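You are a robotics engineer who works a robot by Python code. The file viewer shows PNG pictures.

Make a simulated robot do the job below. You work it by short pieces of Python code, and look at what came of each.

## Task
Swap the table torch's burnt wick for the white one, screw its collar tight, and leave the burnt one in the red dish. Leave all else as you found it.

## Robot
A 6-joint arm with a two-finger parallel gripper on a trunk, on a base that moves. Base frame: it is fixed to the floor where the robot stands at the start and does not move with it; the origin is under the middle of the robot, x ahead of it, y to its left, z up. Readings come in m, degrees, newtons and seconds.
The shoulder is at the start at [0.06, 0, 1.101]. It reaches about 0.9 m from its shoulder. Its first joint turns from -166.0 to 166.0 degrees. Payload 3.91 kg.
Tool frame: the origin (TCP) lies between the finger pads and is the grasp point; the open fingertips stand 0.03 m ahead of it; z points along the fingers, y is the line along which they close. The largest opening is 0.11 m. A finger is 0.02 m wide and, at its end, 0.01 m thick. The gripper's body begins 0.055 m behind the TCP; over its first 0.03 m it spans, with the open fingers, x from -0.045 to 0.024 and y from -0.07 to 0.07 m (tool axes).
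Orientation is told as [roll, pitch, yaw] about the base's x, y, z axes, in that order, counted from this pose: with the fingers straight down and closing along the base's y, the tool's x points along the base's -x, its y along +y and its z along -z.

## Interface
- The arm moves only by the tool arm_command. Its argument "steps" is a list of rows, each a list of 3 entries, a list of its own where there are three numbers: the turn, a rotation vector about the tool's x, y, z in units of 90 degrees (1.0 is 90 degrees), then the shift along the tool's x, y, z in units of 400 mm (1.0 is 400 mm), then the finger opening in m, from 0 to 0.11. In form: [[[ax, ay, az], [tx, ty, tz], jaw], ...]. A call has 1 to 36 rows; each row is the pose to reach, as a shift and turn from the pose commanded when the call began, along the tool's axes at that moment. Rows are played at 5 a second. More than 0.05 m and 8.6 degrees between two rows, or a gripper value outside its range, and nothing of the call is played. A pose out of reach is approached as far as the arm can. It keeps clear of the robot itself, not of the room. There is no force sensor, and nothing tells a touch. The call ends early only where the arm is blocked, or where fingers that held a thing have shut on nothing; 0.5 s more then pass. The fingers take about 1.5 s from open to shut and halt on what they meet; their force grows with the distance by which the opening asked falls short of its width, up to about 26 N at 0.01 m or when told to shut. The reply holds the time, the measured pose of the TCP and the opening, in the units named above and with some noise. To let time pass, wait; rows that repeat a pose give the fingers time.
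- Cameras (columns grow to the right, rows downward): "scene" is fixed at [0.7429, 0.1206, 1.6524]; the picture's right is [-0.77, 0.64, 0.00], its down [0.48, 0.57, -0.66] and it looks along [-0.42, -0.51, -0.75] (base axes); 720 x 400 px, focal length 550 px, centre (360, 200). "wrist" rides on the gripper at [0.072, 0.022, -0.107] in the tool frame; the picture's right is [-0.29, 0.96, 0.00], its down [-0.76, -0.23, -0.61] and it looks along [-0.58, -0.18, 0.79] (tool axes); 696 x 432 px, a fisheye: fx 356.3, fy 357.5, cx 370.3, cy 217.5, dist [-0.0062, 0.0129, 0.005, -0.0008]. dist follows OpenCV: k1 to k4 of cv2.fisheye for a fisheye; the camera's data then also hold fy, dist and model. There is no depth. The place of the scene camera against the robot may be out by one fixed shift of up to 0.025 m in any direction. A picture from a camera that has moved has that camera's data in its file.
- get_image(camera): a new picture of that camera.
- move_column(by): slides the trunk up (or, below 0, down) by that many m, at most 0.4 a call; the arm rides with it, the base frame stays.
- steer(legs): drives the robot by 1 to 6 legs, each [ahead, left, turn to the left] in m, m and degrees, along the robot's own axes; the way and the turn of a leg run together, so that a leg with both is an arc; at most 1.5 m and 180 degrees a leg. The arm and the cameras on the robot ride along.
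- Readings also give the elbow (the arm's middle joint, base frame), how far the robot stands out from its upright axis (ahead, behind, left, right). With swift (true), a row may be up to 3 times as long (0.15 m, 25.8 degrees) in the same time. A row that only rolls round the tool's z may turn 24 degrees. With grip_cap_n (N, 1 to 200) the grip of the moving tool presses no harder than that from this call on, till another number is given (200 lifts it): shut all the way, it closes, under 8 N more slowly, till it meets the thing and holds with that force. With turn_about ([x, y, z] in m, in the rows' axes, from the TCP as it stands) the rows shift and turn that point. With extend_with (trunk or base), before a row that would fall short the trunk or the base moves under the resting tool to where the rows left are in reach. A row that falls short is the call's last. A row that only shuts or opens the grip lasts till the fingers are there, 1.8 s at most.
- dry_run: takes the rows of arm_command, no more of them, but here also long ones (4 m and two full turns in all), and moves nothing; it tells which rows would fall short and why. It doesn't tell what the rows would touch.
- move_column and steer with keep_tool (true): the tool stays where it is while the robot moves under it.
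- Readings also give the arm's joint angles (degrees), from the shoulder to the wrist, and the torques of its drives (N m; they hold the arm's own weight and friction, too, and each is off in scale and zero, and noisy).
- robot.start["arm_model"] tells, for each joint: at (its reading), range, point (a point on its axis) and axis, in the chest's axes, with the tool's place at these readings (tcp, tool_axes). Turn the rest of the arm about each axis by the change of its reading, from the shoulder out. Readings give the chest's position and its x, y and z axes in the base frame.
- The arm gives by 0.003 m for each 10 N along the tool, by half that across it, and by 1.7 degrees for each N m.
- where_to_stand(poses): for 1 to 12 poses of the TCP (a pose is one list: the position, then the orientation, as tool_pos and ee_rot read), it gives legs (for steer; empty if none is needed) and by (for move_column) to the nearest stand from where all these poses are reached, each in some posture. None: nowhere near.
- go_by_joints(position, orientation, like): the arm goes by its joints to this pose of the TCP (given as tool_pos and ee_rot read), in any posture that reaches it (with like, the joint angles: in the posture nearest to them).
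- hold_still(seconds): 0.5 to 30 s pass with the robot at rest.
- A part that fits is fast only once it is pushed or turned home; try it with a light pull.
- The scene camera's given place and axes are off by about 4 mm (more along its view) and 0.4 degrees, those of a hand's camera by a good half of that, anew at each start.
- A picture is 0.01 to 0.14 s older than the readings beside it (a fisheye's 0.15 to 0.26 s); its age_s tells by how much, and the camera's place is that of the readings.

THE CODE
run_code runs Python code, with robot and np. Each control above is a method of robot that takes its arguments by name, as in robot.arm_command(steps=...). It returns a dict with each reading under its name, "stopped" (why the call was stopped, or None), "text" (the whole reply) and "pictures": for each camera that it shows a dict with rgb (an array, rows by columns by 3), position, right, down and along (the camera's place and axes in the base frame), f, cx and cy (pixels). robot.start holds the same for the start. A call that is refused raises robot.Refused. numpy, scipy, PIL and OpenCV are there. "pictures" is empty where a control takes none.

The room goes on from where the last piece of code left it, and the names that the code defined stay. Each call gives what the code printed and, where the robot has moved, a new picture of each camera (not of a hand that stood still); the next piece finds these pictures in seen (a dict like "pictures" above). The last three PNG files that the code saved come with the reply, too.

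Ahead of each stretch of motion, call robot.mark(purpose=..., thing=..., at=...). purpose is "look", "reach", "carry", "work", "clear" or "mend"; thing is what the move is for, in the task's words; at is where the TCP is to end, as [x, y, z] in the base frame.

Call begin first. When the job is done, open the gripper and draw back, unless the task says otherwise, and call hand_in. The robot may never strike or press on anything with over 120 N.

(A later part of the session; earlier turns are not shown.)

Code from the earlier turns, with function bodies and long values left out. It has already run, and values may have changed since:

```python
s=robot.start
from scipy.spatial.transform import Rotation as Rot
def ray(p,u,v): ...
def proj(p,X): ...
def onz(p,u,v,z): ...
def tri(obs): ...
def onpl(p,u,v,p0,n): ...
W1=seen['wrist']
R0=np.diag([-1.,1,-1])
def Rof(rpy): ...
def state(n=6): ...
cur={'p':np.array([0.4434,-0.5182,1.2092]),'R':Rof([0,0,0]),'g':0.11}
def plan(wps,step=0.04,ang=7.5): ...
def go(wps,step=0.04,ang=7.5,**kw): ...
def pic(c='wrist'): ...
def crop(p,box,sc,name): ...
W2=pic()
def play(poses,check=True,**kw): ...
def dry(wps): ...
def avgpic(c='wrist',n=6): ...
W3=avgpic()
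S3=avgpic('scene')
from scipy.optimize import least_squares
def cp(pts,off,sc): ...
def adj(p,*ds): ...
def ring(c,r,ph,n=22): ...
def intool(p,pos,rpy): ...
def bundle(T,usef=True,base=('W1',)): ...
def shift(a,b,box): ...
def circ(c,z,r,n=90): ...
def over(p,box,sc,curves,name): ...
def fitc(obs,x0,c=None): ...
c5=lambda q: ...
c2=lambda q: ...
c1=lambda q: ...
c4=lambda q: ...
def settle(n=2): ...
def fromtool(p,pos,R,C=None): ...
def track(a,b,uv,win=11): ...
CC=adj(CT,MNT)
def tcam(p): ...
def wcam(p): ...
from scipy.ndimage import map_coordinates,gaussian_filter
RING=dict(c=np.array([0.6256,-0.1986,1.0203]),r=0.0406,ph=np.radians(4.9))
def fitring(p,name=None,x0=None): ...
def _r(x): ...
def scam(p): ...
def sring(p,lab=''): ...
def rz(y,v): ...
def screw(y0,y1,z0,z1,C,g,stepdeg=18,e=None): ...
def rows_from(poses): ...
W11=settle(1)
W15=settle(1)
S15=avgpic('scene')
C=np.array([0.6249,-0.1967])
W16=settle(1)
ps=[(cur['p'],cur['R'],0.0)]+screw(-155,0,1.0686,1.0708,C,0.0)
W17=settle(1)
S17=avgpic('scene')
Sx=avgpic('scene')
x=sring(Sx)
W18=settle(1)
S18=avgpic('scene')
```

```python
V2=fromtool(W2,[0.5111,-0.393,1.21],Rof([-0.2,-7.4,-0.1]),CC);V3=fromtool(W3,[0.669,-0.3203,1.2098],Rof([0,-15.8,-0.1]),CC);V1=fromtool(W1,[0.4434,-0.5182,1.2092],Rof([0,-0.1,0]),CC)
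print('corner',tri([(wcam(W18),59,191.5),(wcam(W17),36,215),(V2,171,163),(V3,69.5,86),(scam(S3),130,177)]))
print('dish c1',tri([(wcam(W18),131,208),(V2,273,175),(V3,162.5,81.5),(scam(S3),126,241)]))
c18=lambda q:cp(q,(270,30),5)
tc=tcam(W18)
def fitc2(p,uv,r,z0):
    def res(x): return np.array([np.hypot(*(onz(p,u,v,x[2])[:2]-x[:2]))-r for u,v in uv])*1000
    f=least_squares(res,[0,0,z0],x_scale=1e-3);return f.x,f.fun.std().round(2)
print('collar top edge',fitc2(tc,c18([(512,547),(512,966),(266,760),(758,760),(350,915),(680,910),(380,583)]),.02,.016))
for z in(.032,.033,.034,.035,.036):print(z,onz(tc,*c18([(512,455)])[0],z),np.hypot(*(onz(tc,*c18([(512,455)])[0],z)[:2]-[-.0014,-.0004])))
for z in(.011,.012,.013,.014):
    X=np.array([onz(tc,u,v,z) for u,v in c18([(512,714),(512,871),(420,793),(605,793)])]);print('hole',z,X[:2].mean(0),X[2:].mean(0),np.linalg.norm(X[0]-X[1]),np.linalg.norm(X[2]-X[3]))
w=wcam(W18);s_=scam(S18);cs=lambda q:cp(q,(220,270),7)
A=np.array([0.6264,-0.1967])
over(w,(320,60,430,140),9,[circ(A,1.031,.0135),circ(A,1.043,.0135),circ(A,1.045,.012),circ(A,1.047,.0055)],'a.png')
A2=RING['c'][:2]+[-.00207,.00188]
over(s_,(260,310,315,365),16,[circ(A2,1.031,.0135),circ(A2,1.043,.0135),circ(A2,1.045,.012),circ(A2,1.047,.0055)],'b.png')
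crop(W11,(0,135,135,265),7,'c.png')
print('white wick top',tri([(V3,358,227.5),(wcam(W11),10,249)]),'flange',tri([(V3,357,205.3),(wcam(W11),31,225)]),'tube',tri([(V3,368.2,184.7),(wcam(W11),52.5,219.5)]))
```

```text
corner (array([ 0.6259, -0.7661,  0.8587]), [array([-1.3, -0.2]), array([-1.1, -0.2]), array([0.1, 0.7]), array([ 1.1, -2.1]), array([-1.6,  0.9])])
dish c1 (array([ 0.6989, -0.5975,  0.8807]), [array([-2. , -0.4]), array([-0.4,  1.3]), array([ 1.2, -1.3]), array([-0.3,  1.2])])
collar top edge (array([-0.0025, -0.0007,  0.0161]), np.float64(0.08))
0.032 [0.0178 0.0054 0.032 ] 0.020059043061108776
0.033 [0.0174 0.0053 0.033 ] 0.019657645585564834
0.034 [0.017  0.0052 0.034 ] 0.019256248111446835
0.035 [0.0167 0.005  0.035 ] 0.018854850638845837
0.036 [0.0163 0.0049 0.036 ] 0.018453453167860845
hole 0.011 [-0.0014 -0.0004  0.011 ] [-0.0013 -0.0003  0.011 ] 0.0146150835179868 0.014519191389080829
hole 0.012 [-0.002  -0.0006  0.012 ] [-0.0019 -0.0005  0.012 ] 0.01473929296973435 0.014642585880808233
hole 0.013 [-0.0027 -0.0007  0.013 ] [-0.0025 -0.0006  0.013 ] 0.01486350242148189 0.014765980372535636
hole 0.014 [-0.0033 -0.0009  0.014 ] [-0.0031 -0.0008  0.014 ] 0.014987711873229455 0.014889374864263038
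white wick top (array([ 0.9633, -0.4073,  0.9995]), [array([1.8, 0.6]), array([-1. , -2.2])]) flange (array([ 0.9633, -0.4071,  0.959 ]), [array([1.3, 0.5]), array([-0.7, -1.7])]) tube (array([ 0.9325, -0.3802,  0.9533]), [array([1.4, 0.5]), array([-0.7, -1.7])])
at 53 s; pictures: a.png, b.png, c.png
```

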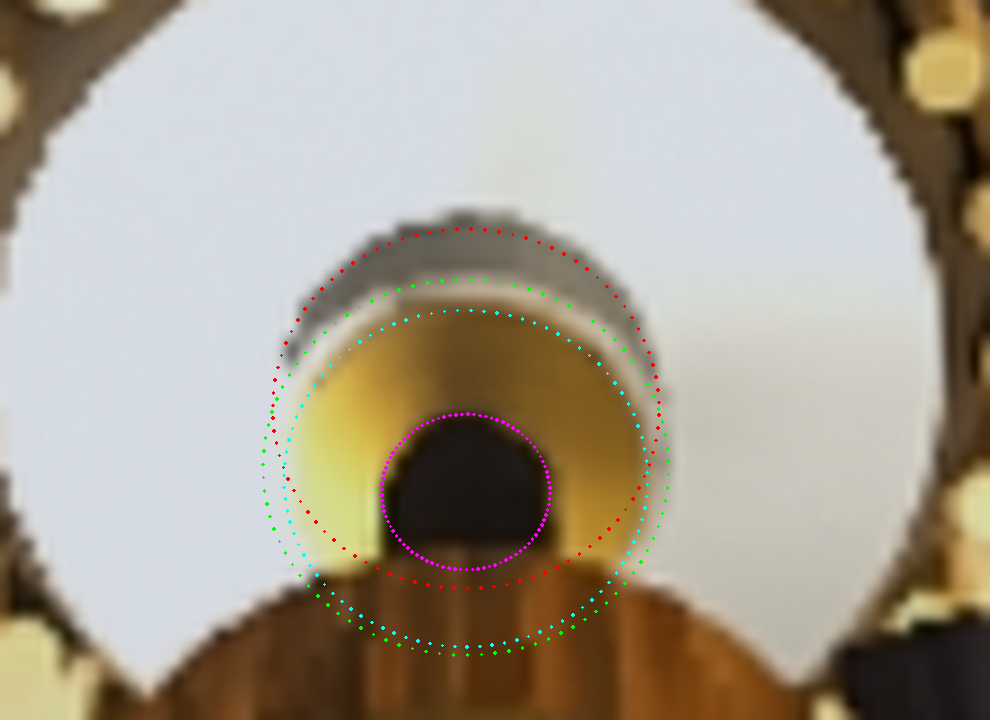

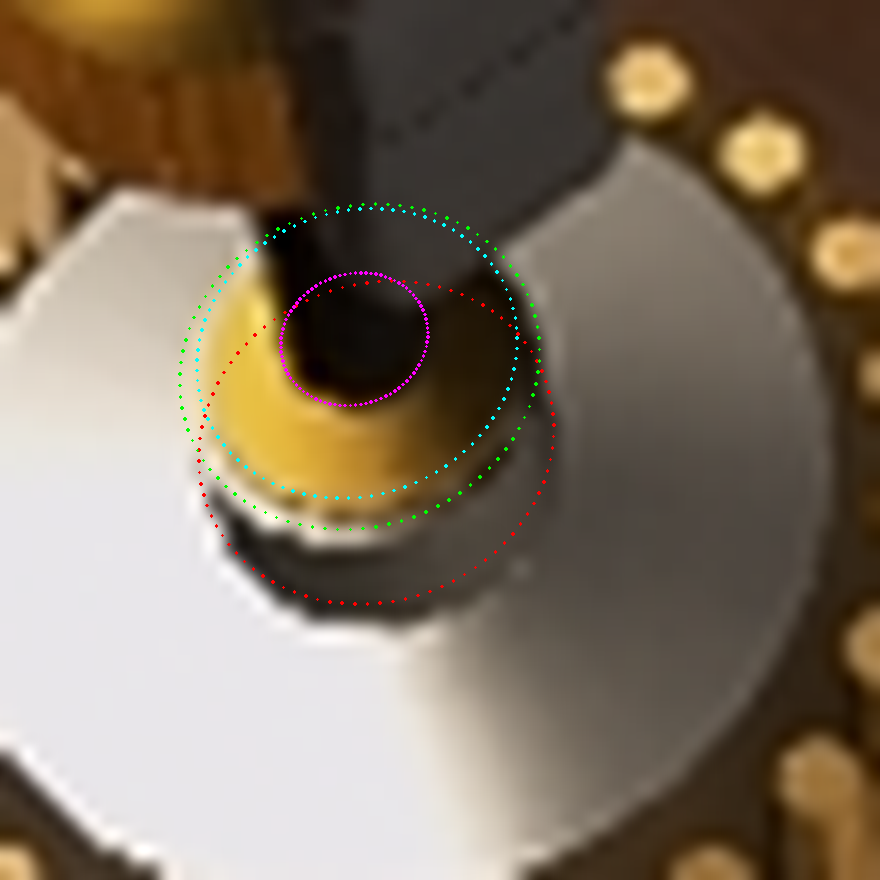

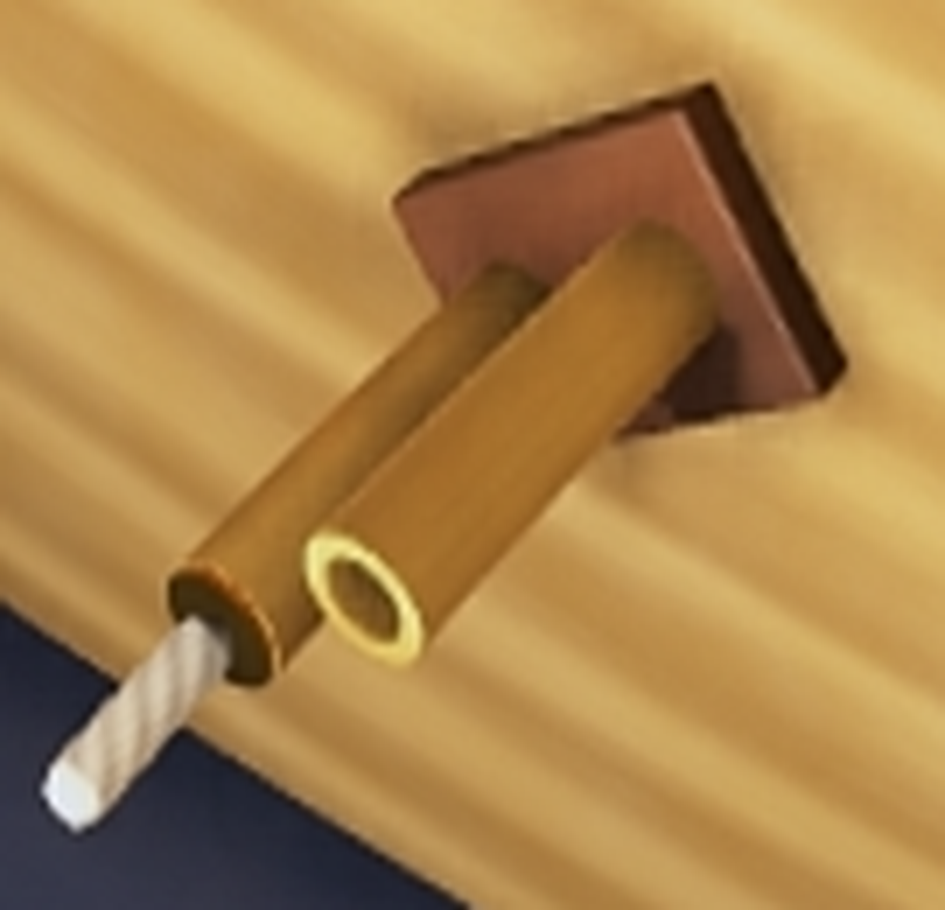

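```python
from scipy.interpolate import BSpline
def flow(ctrl,R1=None,g1=None,vmax=0.045,rot=(0,1),gr=(0,1),yaw=None,end=0.004,n=None):
    pts=np.array([cur['p']]+[np.array(c,float) for c in ctrl]);k=min(2,len(pts)-1)
    kn=np.r_[np.zeros(k),np.linspace(0,1,len(pts)-k+1),np.ones(k)]
    X=BSpline(kn,pts,k)(np.linspace(0,1,600));S=np.r_[0,np.cumsum(np.linalg.norm(np.diff(X,axis=0),axis=1))]
    Ra=cur['R'];R1=Ra if R1 is None else R1;g0=cur['g'];g1=g0 if g1 is None else g1
    rv=Rot.from_matrix(Ra.T@R1).as_rotvec()
    for n in range(n or 2,37):
        i=np.arange(n);v=np.minimum(1,np.minimum((i+1)/3,(n-i)**1.5/8));s=np.cumsum(v)/v.sum()
        out=[];ok=True;pp,Rp=cur['p'],Ra
        for j in range(n):
            p=np.array([np.interp(s[j]*S[-1],S,X[:,d]) for d in range(3)])
            t=np.clip((s[j]-rot[0])/(rot[1]-rot[0]),0,1);tg=np.clip((s[j]-gr[0])/(gr[1]-gr[0]),0,1)
            R=Ra@Rot.from_rotvec(rv*t).as_matrix()
            if np.linalg.norm(p-pp)>vmax or np.degrees(Rot.from_matrix(Rp.T@R).magnitude())>8.4: ok=False
            out.append((p,R,g0+(g1-g0)*tg));pp,Rp=p,R
        if ok: return out
    raise RuntimeError('too long')
PC=np.array([0.68,-0.36,0.8925])
robot.mark(purpose="carry",thing="torch collar",at=PC.tolist())
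r=play(flow([[0.675,-0.345,1.145],[0.68,-0.36,1.02],PC]))
W19=settle(1);S19=avgpic('scene');crop(W19,(270,30,480,260),5,'a.png');crop(S19,(130,260,260,370),7,'b.png')
```

```text
t 55.7 stopped None pos [0.6804, -0.3585, 0.8914] cmd [ 0.68   -0.36    0.8925] rot [0.1, 0.0, 0.1] w 0.0399
  q [16.2, 41.8, 0.0, 103.9, 0.0, 34.2, -16.2] tau [0.54, -16.33, 0.34, -3.5, -0.01, 0.14, 0.0] chest [0.2505, -0.2507, 1.1022]
settled [[0.6804, -0.3585, 0.8915]] [[0.1, 0.0, 0.1]] [0.0399] tau [  0.52 -15.96   0.31  -3.45  -0.04   0.07   0.  ] cam [[0.6092, -0.3371, 0.9986]]
at 56 s; pictures: scene, wrist, a.png, b.png
```

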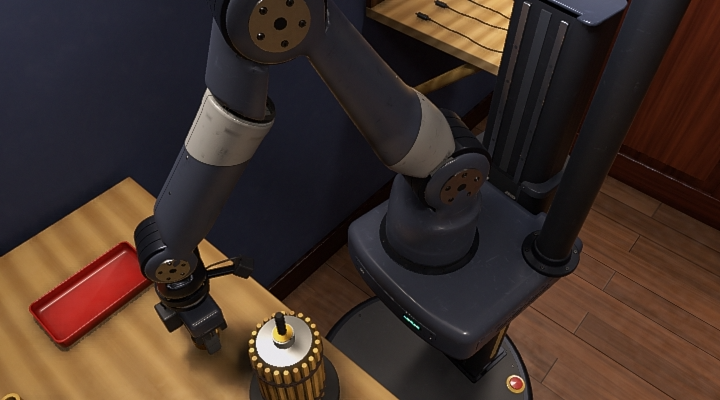

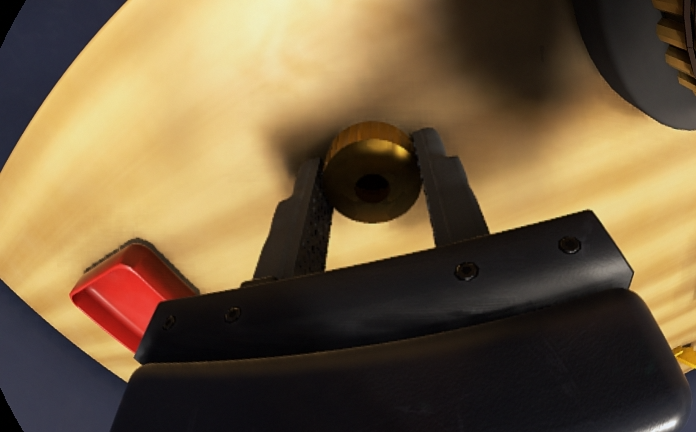

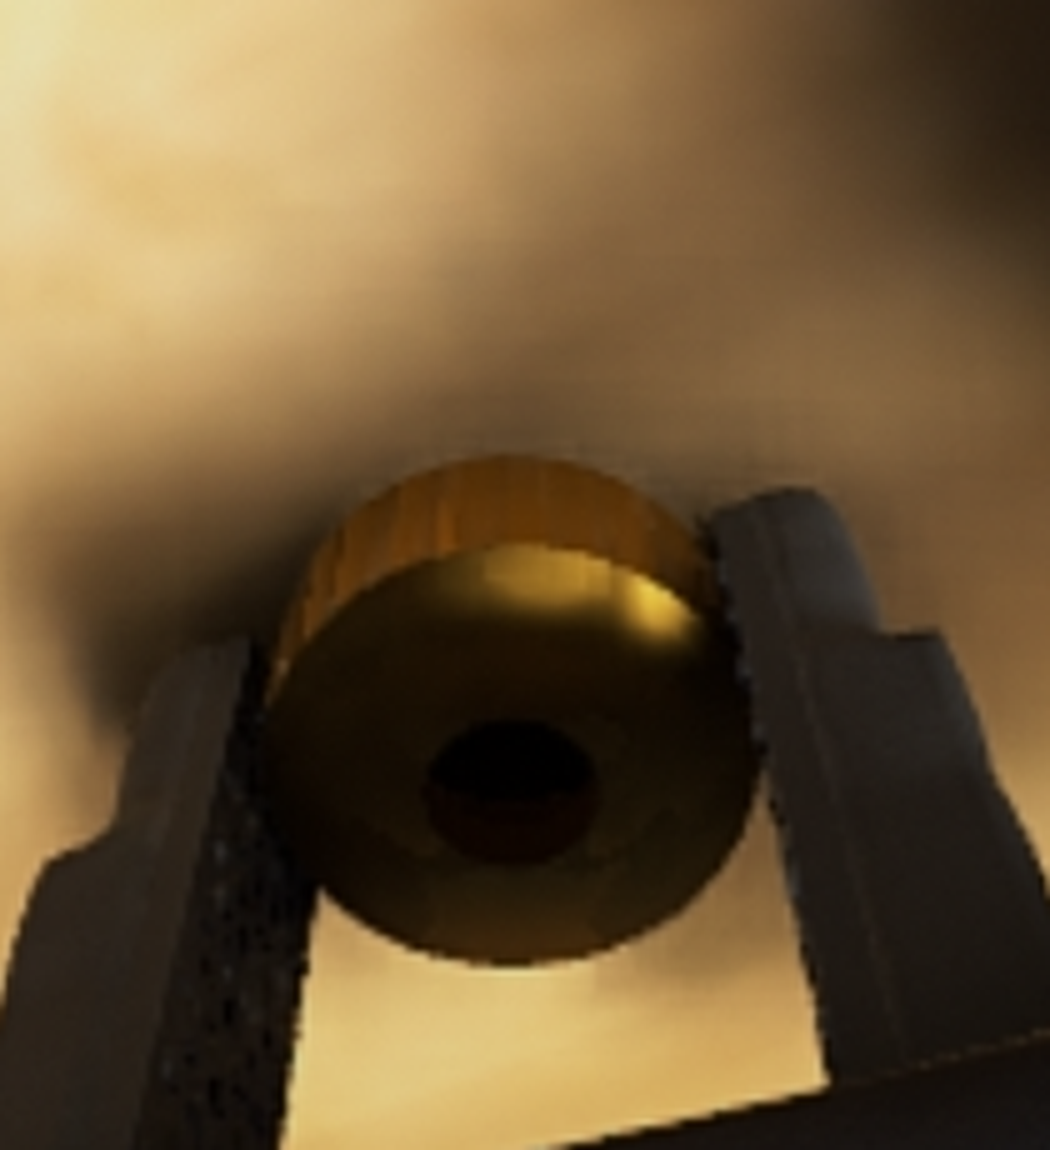

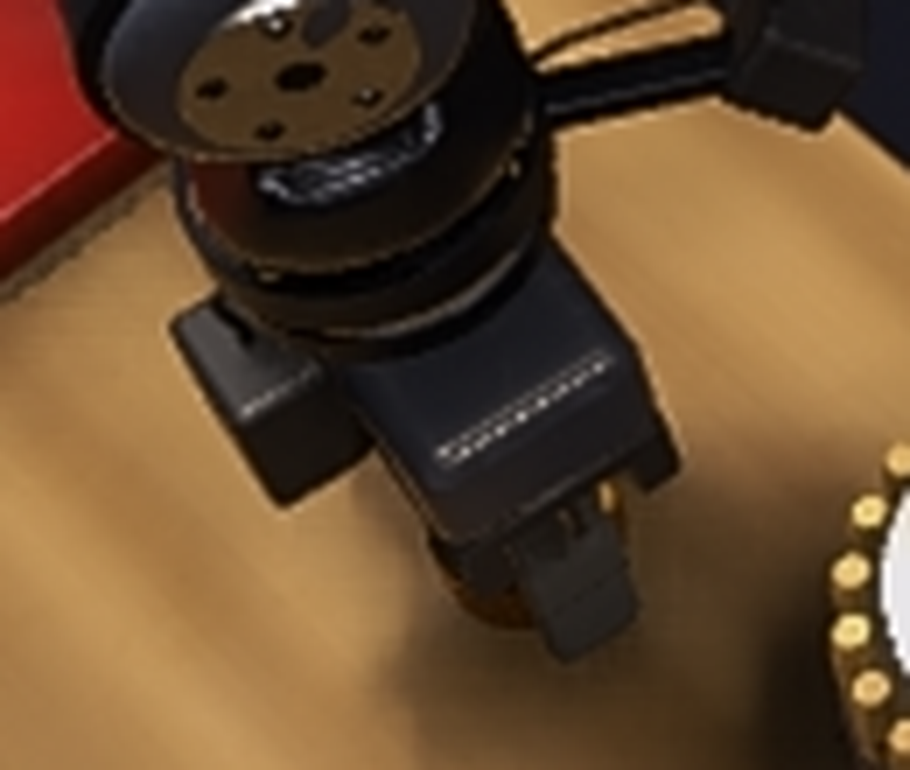

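```python
PC=np.array([0.68,-0.36,0.8907])
robot.mark(purpose="carry",thing="torch collar",at=PC.tolist())
r=go([(PC,None,None)])
W20=settle(1);print(shift(W19,W20,(70,235,160,300)),shift(W19,W20,(570,0,690,135)),shift(W19,W20,(330,115,415,228)))
```

```text
t 56.9 stopped None pos [0.6803, -0.3581, 0.8913] cmd [ 0.68   -0.36    0.8907] rot [0.1, 0.0, 0.1] w 0.0399
  q [16.2, 42.1, 0.0, 103.9, 0.0, 34.0, -16.1] tau [0.77, -15.48, 0.32, -3.64, 0.06, 0.13, -0.04] chest [0.2505, -0.2507, 1.1022]
settled [[0.6803, -0.3582, 0.8913]] [[0.1, 0.0, 0.1]] [0.0399] tau [  0.44 -15.86   0.23  -3.4   -0.05   0.08   0.  ] cam [[0.6083, -0.3363, 0.9986]]
(array([-1.3598,  1.8844], dtype=float32), 0.9829158675766698) (array([2.4797, 1.6848], dtype=float32), 0.9968766553400438) (array([0.003 , 0.0658], dtype=float32), 0.9976229222479828)
at 57 s; pictures: scene, wrist
```

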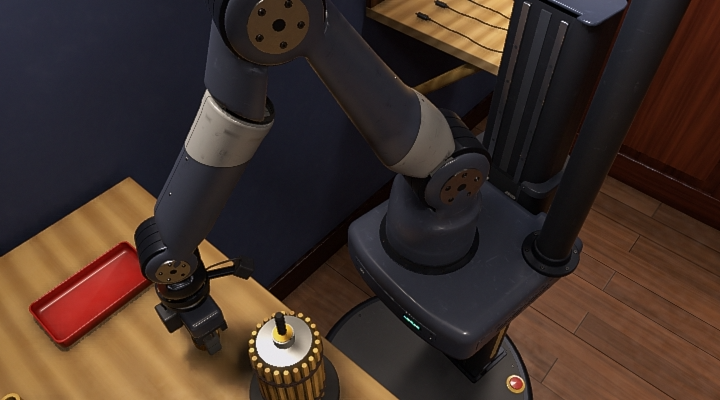

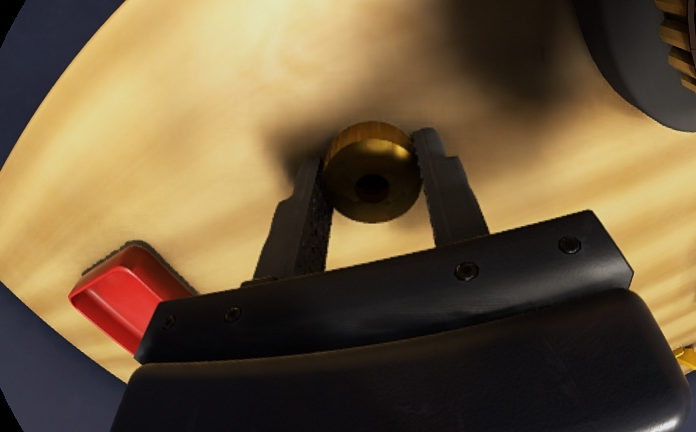

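```python
def rect(p,z,x0,x1,y0,y1,res=0.001):
    xs,ys=np.meshgrid(np.arange(x0,x1,res),np.arange(y0,y1,res),indexing='ij')
    uv=proj(p,np.stack([xs.ravel(),ys.ravel(),0*xs.ravel()+z],1))-.5
    return np.stack([map_coordinates(p['rgb'][...,c].astype(float),[uv[:,1],uv[:,0]],order=3).reshape(xs.shape) for c in range(3)],-1)
print('base',fitc([(V2,[(525,14.5),(482,58),(495,28)]),(V1,c1([(320,65),(88,320),(160,150),(150,480)])),(wcam(W20),[(578,20),(594,66),(640,116),(680,131)])],[.86,.06],np.array([.6255,-.198])))
PC=np.array([0.68,-0.36,0.8887])
r=go([(PC,None,None)])
W21=settle(1);print(shift(W20,W21,(70,235,160,300)),shift(W20,W21,(570,0,690,135)),shift(W20,W21,(330,115,415,228)))
```

```text
base (array([0.8702, 0.0666]), np.float64(1.7))
t 57.8 stopped None pos [0.6803, -0.3584, 0.8908] cmd [ 0.68   -0.36    0.8887] rot [0.1, 0.0, 0.1] w 0.0399
  q [16.2, 42.2, 0.0, 103.8, 0.0, 34.0, -16.2] tau [-0.49, -13.86, 0.24, -3.68, 0.08, -0.24, 0.03] chest [0.2502, -0.2506, 1.1023]
settled [[0.6803, -0.3584, 0.8908]] [[0.1, 0.0, 0.1]] [0.0399] tau [  0.11 -14.53   0.27  -3.54   0.04  -0.26  -0.01] cam [[0.6083, -0.3365, 0.9982]]
(array([-0.1735,  0.4585], dtype=float32), 0.9889446151203607) (array([0.7187, 0.1759], dtype=float32), 0.9970242246264187) (array([0.0154, 0.0541], dtype=float32), 0.998831993035871)
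at 58 s; pictures: scene, wrist
```

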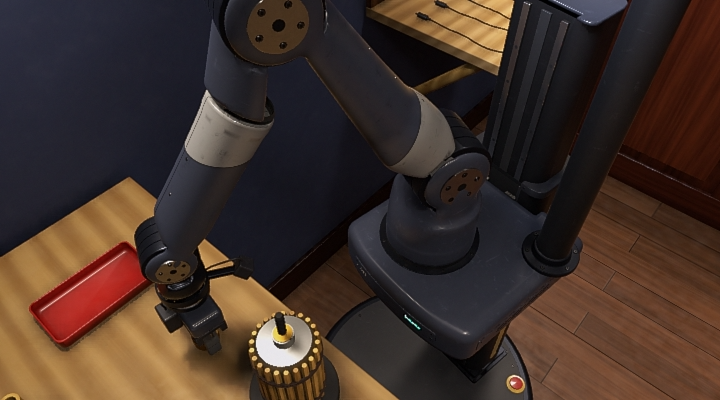

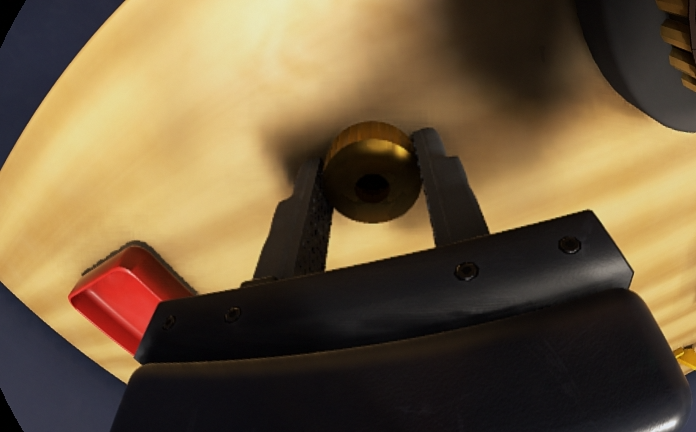

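```python
C=np.array([0.6249,-0.1969])
for pit in(45,40,36):
    Rg=Rof([0,pit,5]);G=np.array([*C,1.070])-0.021*Rg[:,2]
    Rd=Rof([0,pit-84,8])
    print(pit,G);dry([([0.68,-0.36,1.05],None,None),(G-0.05*Rg[:,2],Rg,None),(G,Rg,None),(G+[0,0,0.11],Rg,None),([0.73,-0.45,1.1],Rof([0,-10,8]),None),([0.71,-0.548,0.892],Rd,None)])
s_=scam(S3);print([onz(s_,u,v,.8805) for u,v in((126,239.5),(161,273),(65,350),(26,308))])
print([onz(V3,u,v,.8805) for u,v in((160,81),(213,39),(288,132),(240,161))])
```

```text
45 [ 0.6397 -0.1956  1.0848]
would fall short: row 16, 17, 18 (row 16: joint 5 at its end (1 is at the shoulder); short by 0.022 m and 0.0 degrees; another posture of the arm reaches the last pose; with extend_with the robot looks for a place from which the rows are in reach)
40 [ 0.6383 -0.1957  1.0861]
would fall short: row 16 (row 16: joint 5 at its end (1 is at the shoulder); short by 0.032 m and 0.0 degrees; another posture of the arm reaches the last pose; with extend_with the robot looks for a place from which the rows are in reach)
36 [ 0.6372 -0.1958  1.087 ]
would fall short: row 15 (row 15: joint 5 at its end (1 is at the shoulder); short by 0.012 m and 0.0 degrees; another posture of the arm reaches the last pose; with extend_with the robot looks for a place from which the rows are in reach)
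[array([ 0.696 , -0.603 ,  0.8805]), array([ 0.6809, -0.4993,  0.8805]), array([ 0.8541, -0.4641,  0.8805]), array([ 0.8754, -0.5749,  0.8805])]
[array([ 0.6972, -0.6036,  0.8805]), array([ 0.68  , -0.501 ,  0.8805]), array([ 0.8551, -0.4767,  0.8805]), array([ 0.8775, -0.5744,  0.8805])]
at 58 s; pictures: scene, wrist
```

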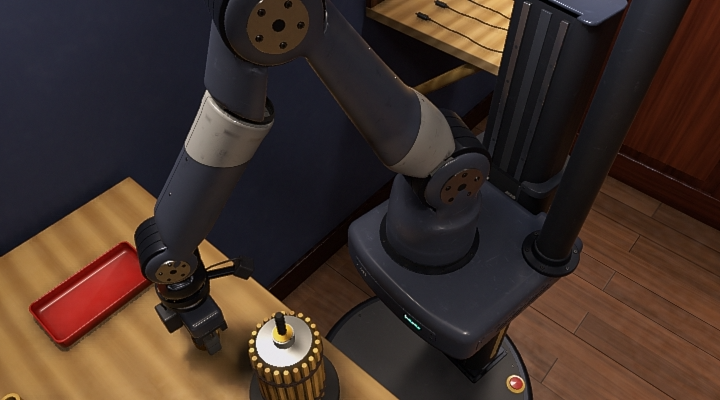

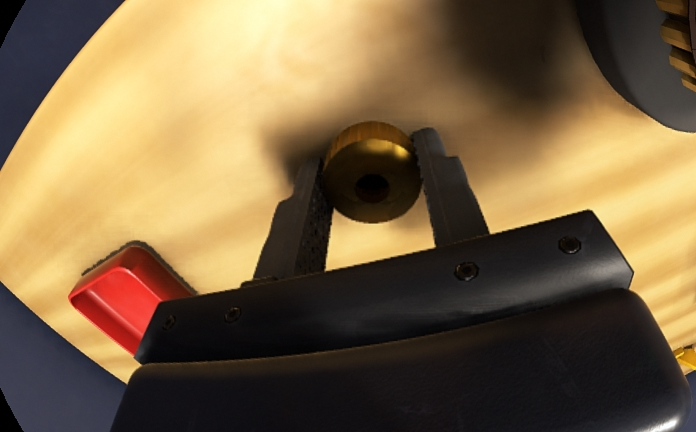

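```python
AM=s['arm_model'];CH=np.array([0.25,-0.2503,1.1022])
def fk(q):
    R=np.eye(3);t=np.zeros(3);pts=[]
    for i in range(7):
        a=np.array(AM['axis'][i]);p=np.array(AM['point'][i]);pts.append(R@p+t+CH)
        if i==2: continue
        Ri=Rot.from_rotvec(a/np.linalg.norm(a)*np.radians(q[i]-AM['at'][i])).as_matrix()
        t=t+R@(p-Ri@p);R=R@Ri
    return R@np.array(AM['tcp'])+t+CH,R@R0,pts
def ik(p,R,q0):
    def res(q):
        pp,RR,_=fk(q);return np.r_[pp-p,0.3*Rot.from_matrix(RR.T@R).as_rotvec(),q[2]]
    return least_squares(res,q0).x
def joints(poses,q,every=3):
    for i,(p,R,g) in enumerate(poses):
        q=ik(p,R,q)
        if i%every==0 or i==len(poses)-1:print(i,p.round(3),q.round(0),'wrist',fk(q)[2][5].round(3))
    return q
Rg=Rof([0,42,-55]);G=np.array([*C,1.070])-0.021*Rg[:,2];Rd=Rof([0,-42,8])
wps=[([0.68,-0.36,1.05],None,None),(G-0.05*Rg[:,2],Rg,None),(G,Rg,None),(G+[0,0,0.115],Rg,None),([0.73,-0.45,1.1],Rof([0,-10,-10]),None),([0.71,-0.548,0.892],Rd,None)]
dry(wps);joints(plan(wps),np.array(r['joint angles']))
```

```text
every row is in reach
0 [ 0.68  -0.36   0.921] [ 17.  38.   0. 104.  -0.  38. -16.] wrist [ 0.68  -0.36   1.126]
3 [ 0.68  -0.36   1.018] [ 17.  26.  -0. 100.  -0.  54. -17.] wrist [ 0.68  -0.36   1.223]
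6 [ 0.674 -0.335  1.065] [15. 24. -0. 94.  3. 71. -5.] wrist [ 0.701 -0.352  1.267]
9 [ 0.666 -0.298  1.086] [13. 26.  0. 89. 10. 85. 11.] wrist [ 0.723 -0.347  1.277]
12 [ 0.658 -0.261  1.108] [13. 27.  0. 87. 19. 95. 27.] wrist [ 0.733 -0.348  1.278]
15 [ 0.643 -0.222  1.104] [12. 27. -0. 91. 27. 95. 38.] wrist [ 0.721 -0.334  1.257]
18 [ 0.633 -0.208  1.162] [ 10.  21.  -0.  89.  29. 102.  43.] wrist [ 0.712 -0.321  1.315]
21 [ 0.652 -0.257  1.18 ] [ 13.  20.  -0.  82.  20. 103.  33.] wrist [ 0.72  -0.342  1.354]
24 [ 0.681 -0.329  1.15 ] [17. 22.  0. 81.  9. 91. 14.] wrist [ 0.719 -0.375  1.347]
27 [ 0.711 -0.402  1.12 ] [22. 23. -0. 83.  3. 74. -5.] wrist [ 0.707 -0.413  1.325]
30 [ 0.727 -0.466  1.065] [ 30.  26.   0.  91.   9.  50. -28.] wrist [ 0.673 -0.462  1.263]
33 [ 0.717 -0.515  0.961] [ 42.  38.  -0. 100.  51.  29. -87.] wrist [ 0.61  -0.523  1.136]
35 [ 0.71  -0.548  0.892] [  50.   52.   -0.   98.   83.   35. -132.] wrist [ 0.574 -0.567  1.044]
at 58 s; pictures: scene, wrist
```

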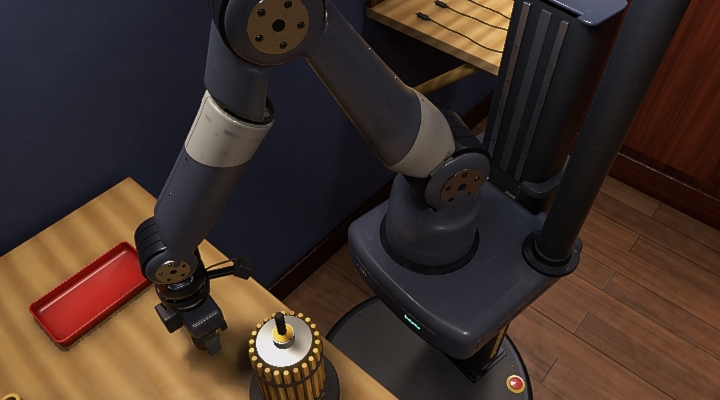

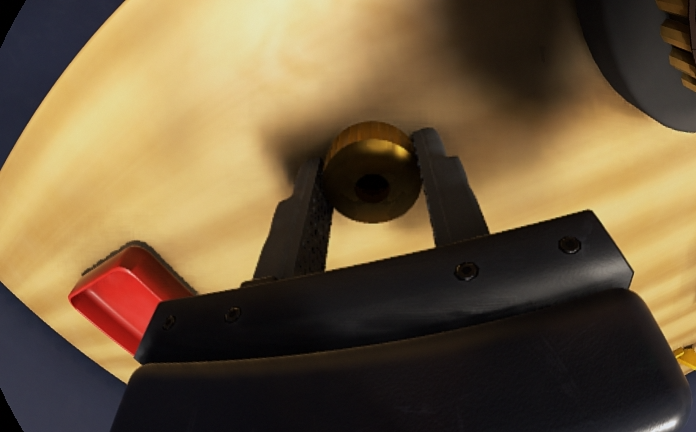

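```python
Rg=Rof([0,42,-50]);G=np.array([*C,1.070])-0.021*Rg[:,2]+0.0005*Rg[:,1]
PG=G-0.04*Rg[:,2]
robot.mark(purpose="clear",thing="torch collar",at=[0.68,-0.36,0.8900])
r=play([(np.array([0.68,-0.36,0.8887]),cur['R'],0.054)])
W22=pic()
robot.mark(purpose="reach",thing="burnt wick",at=PG.tolist())
r=play(flow([[0.68,-0.36,0.99],[0.675,-0.32,1.125],PG],Rg,0.036,rot=(0.2,1),gr=(0.3,0.8)))
W23=settle(1);S23=avgpic('scene');sring(S23)
w=wcam(W23);A=np.array([.6245,-.1968])
over(w,(280,60,480,260),5,[circ(A,1.0203,.0406),circ(A,1.042,.0125),circ(A,1.0852,.0055)],'a.png');crop(S23,(170,260,350,400),6,'b.png')
print(shift(W21,W22,(335,115,410,228)))
```

```text
t 58.9 stopped None pos [0.6805, -0.3577, 0.89] cmd [ 0.68   -0.36    0.8887] rot [0.1, 0.0, 0.1] w 0.0533
  q [16.2, 42.2, 0.0, 103.8, 0.1, 33.9, -16.2] tau [1.01, -14.19, 0.27, -1.7, -0.18, 0.31, 0.03] chest [0.2504, -0.2507, 1.1022]
t 61.9 stopped None pos [0.6515, -0.2249, 1.1153] cmd [ 0.6515 -0.2278  1.1153] rot [0.0, 42.2, -49.8] w 0.0364
  q [10.6, 28.2, 0.0, 86.7, 25.5, 99.2, 35.4] tau [0.95, -14.1, 0.28, -6.01, 0.44, 0.78, -0.05] chest [0.2504, -0.2505, 1.1022]
settled [[0.6516, -0.2254, 1.1154]] [[0.1, 42.2, -49.8]] [0.0364] tau [  0.49 -13.98   0.24  -5.7    0.41   0.68  -0.02] cam [[0.6815, -0.2288, 1.2426]]
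 scene ring shift mm, deg [-2.15  1.88  4.12] score 71.2
(array([-0.0062, -0.4432], dtype=float32), 0.9816454825257116)
at 62 s; pictures: scene, wrist, a.png, b.png
```

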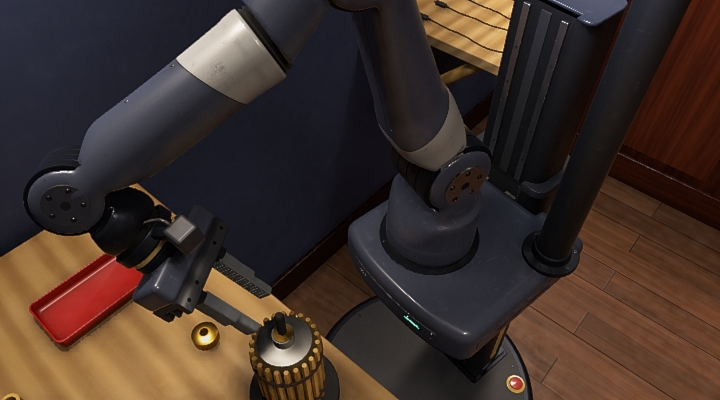

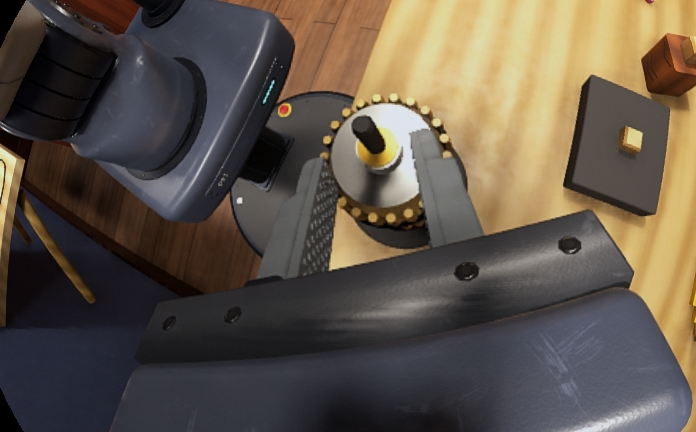

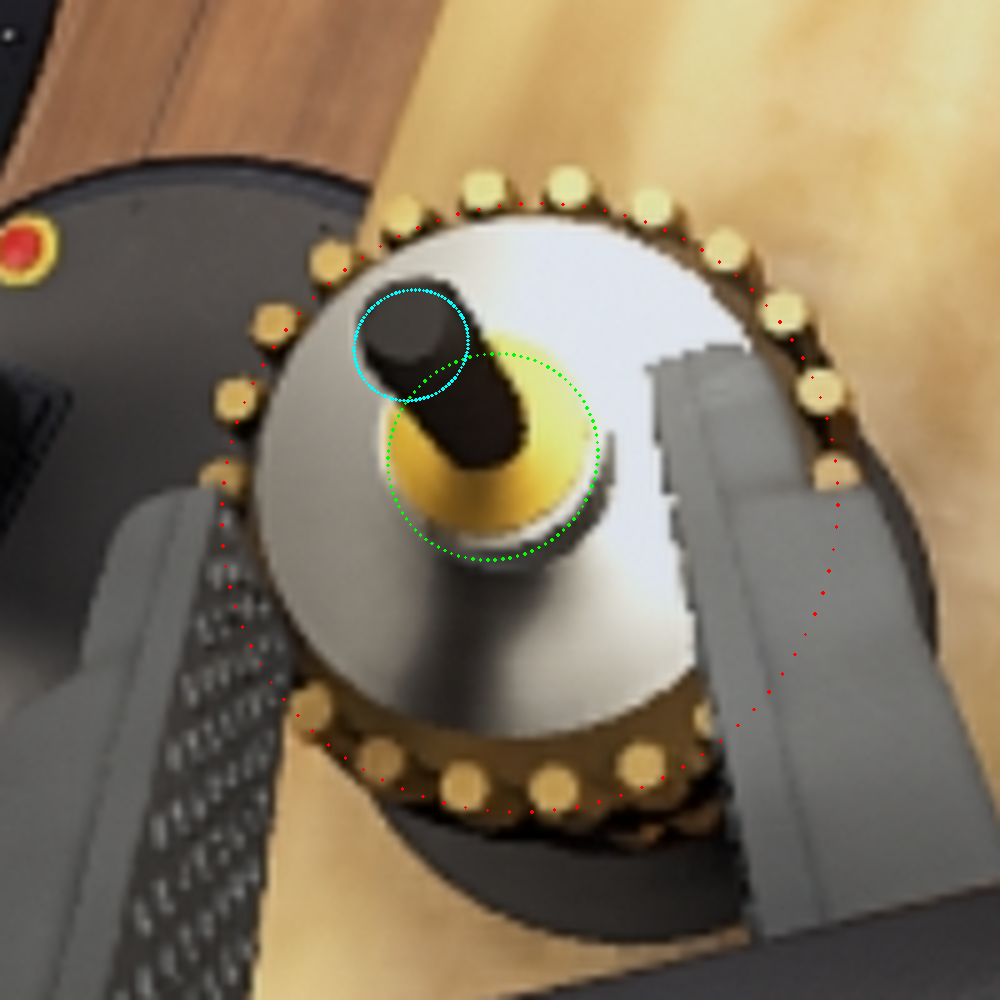

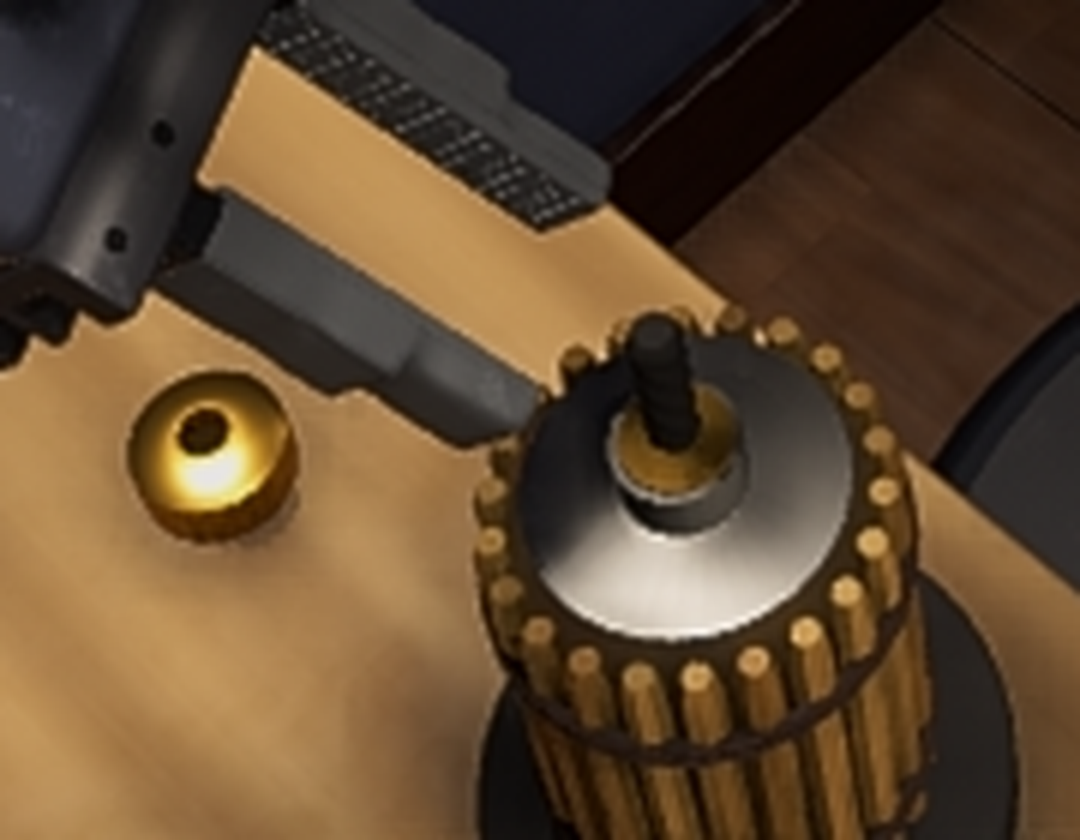

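```python
def ringm(p,uv):
    c=wcam(p)
    def res(x):
        U=proj(c,ring(x[:3],RING['r'],RING['ph']+np.radians(x[3])))
        return np.concatenate([U[np.argmin(np.linalg.norm(U-t,axis=1))]-t for t in uv])
    f=least_squares(res,[.624,-.196,1.0205,4.4],x_scale=[1e-3,1e-3,1e-3,1]);print('ring',f.x,f.fun.std().round(2));return f.x[:3]
X=ringm(W23,cp([(236,400),(273,324),(331,261),(403,215),(485,190),(570,187),(653,208),(727,250),(784,312),(822,391),(642,765),(553,789),(464,787),(381,760),(312,712)],(280,60),5))
Xc=X-W23['tp']+cur['p'];print('cmd frame',Xc)
G=np.array([Xc[0],Xc[1],Xc[2]+0.0495])-0.021*Rg[:,2]+0.0004*Rg[:,1];print(G)
robot.mark(purpose="reach",thing="burnt wick",at=G.tolist())
r=play(flow([G],None,0.026,vmax=0.02)+[(G,Rg,0.0)])
W24=settle(1);crop(W24,(280,60,480,260),5,'a.png')
```

```text
ring [ 0.6231 -0.1947  1.0207  4.3645] 0.16
cmd frame [ 0.623  -0.1971  1.0206]
[ 0.6324 -0.2076  1.0857]
t 64.0 stopped None pos [0.6311, -0.2074, 1.0854] cmd [ 0.6324 -0.2076  1.0857] rot [-0.1, 42.2, -49.8] w 0.01
  q [8.4, 27.8, 0.0, 93.4, 26.4, 92.8, 34.5] tau [0.6, -13.33, 0.28, -5.26, 0.42, 0.66, -0.02] chest [0.2504, -0.2505, 1.1022]
settled [[0.6311, -0.2074, 1.0854]] [[-0.1, 42.2, -49.8]] [0.01] tau [  0.53 -13.44   0.25  -5.23   0.41   0.67  -0.01] cam [[0.6618, -0.2072, 1.2131]]
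at 65 s; pictures: scene, wrist, a.png
```

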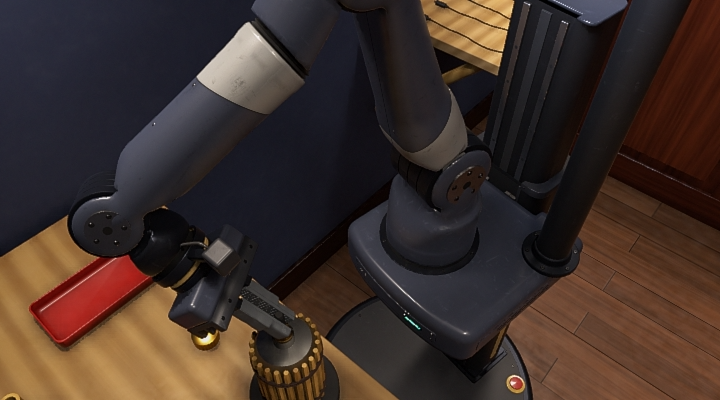

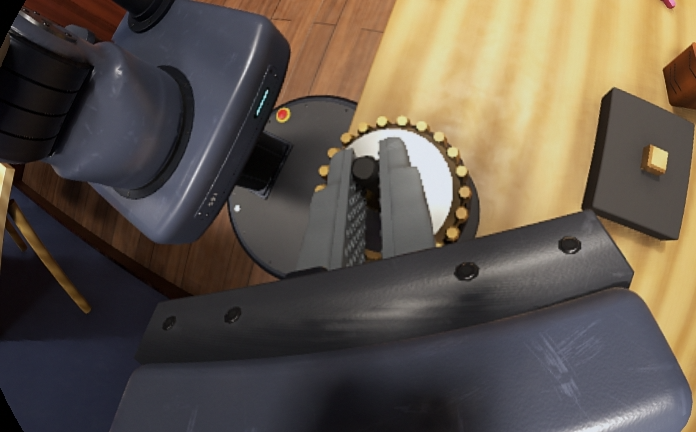

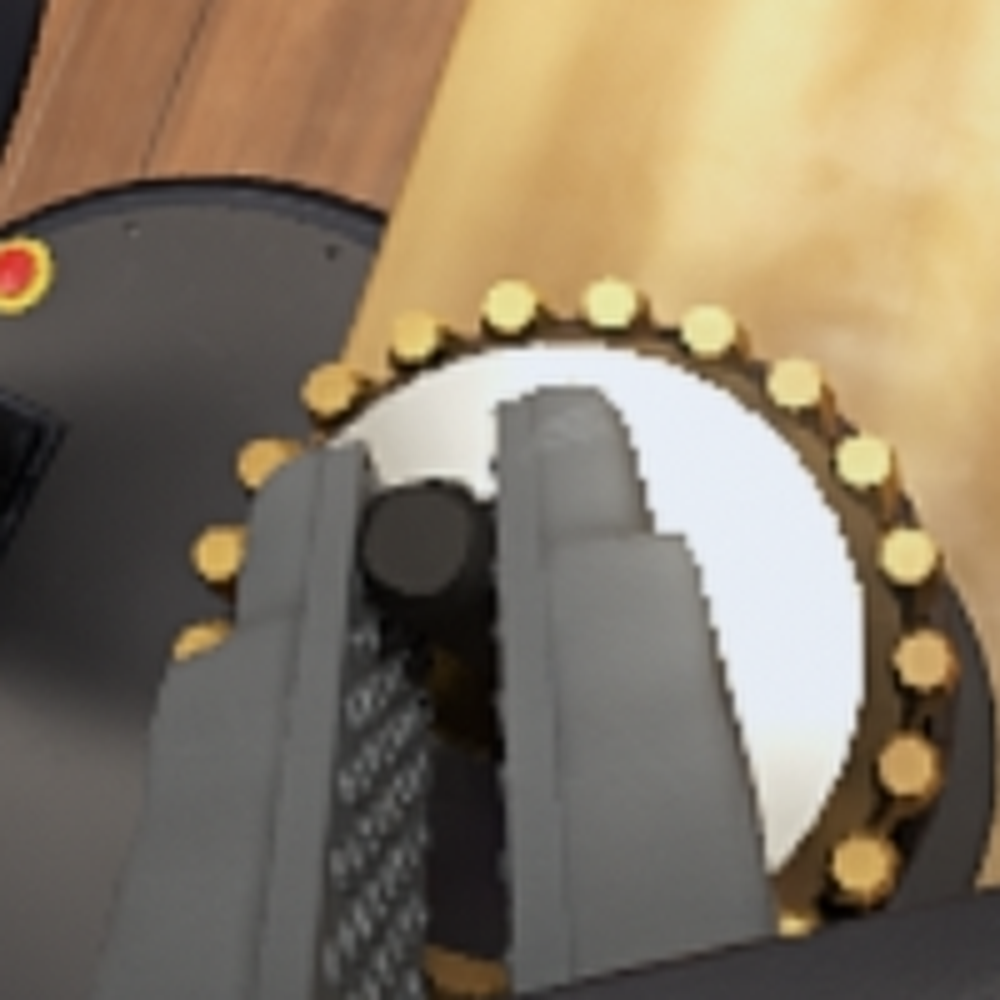

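```python
U=G+[0,0,0.118]
robot.mark(purpose="carry",thing="burnt wick",at=U.tolist())
r=play(flow([U],vmax=0.02))
W25=settle(1);S25=avgpic('scene');sring(S25);crop(S25,(200,220,350,400),6,'b.png');crop(W25,(280,60,480,260),5,'a.png')
```

```text
t 66.7 stopped None pos [0.6313, -0.2067, 1.2049] cmd [ 0.6324 -0.2076  1.2037] rot [-0.1, 42.2, -49.8] w 0.0101
  q [8.5, 19.4, 0.0, 82.3, 28.2, 110.1, 43.5] tau [0.77, -12.25, 0.28, -6.6, 0.52, 0.66, -0.01] chest [0.2503, -0.2505, 1.1022]
settled [[0.6314, -0.2067, 1.2048]] [[-0.1, 42.2, -49.8]] [0.0101] tau [  0.51 -11.72   0.28  -6.44   0.48   0.59  -0.01] cam [[0.6621, -0.2073, 1.3317]]
 scene ring shift mm, deg [-2.15  1.84  4.06] score 59.8
at 67 s; pictures: scene, wrist, b.png, a.png
```

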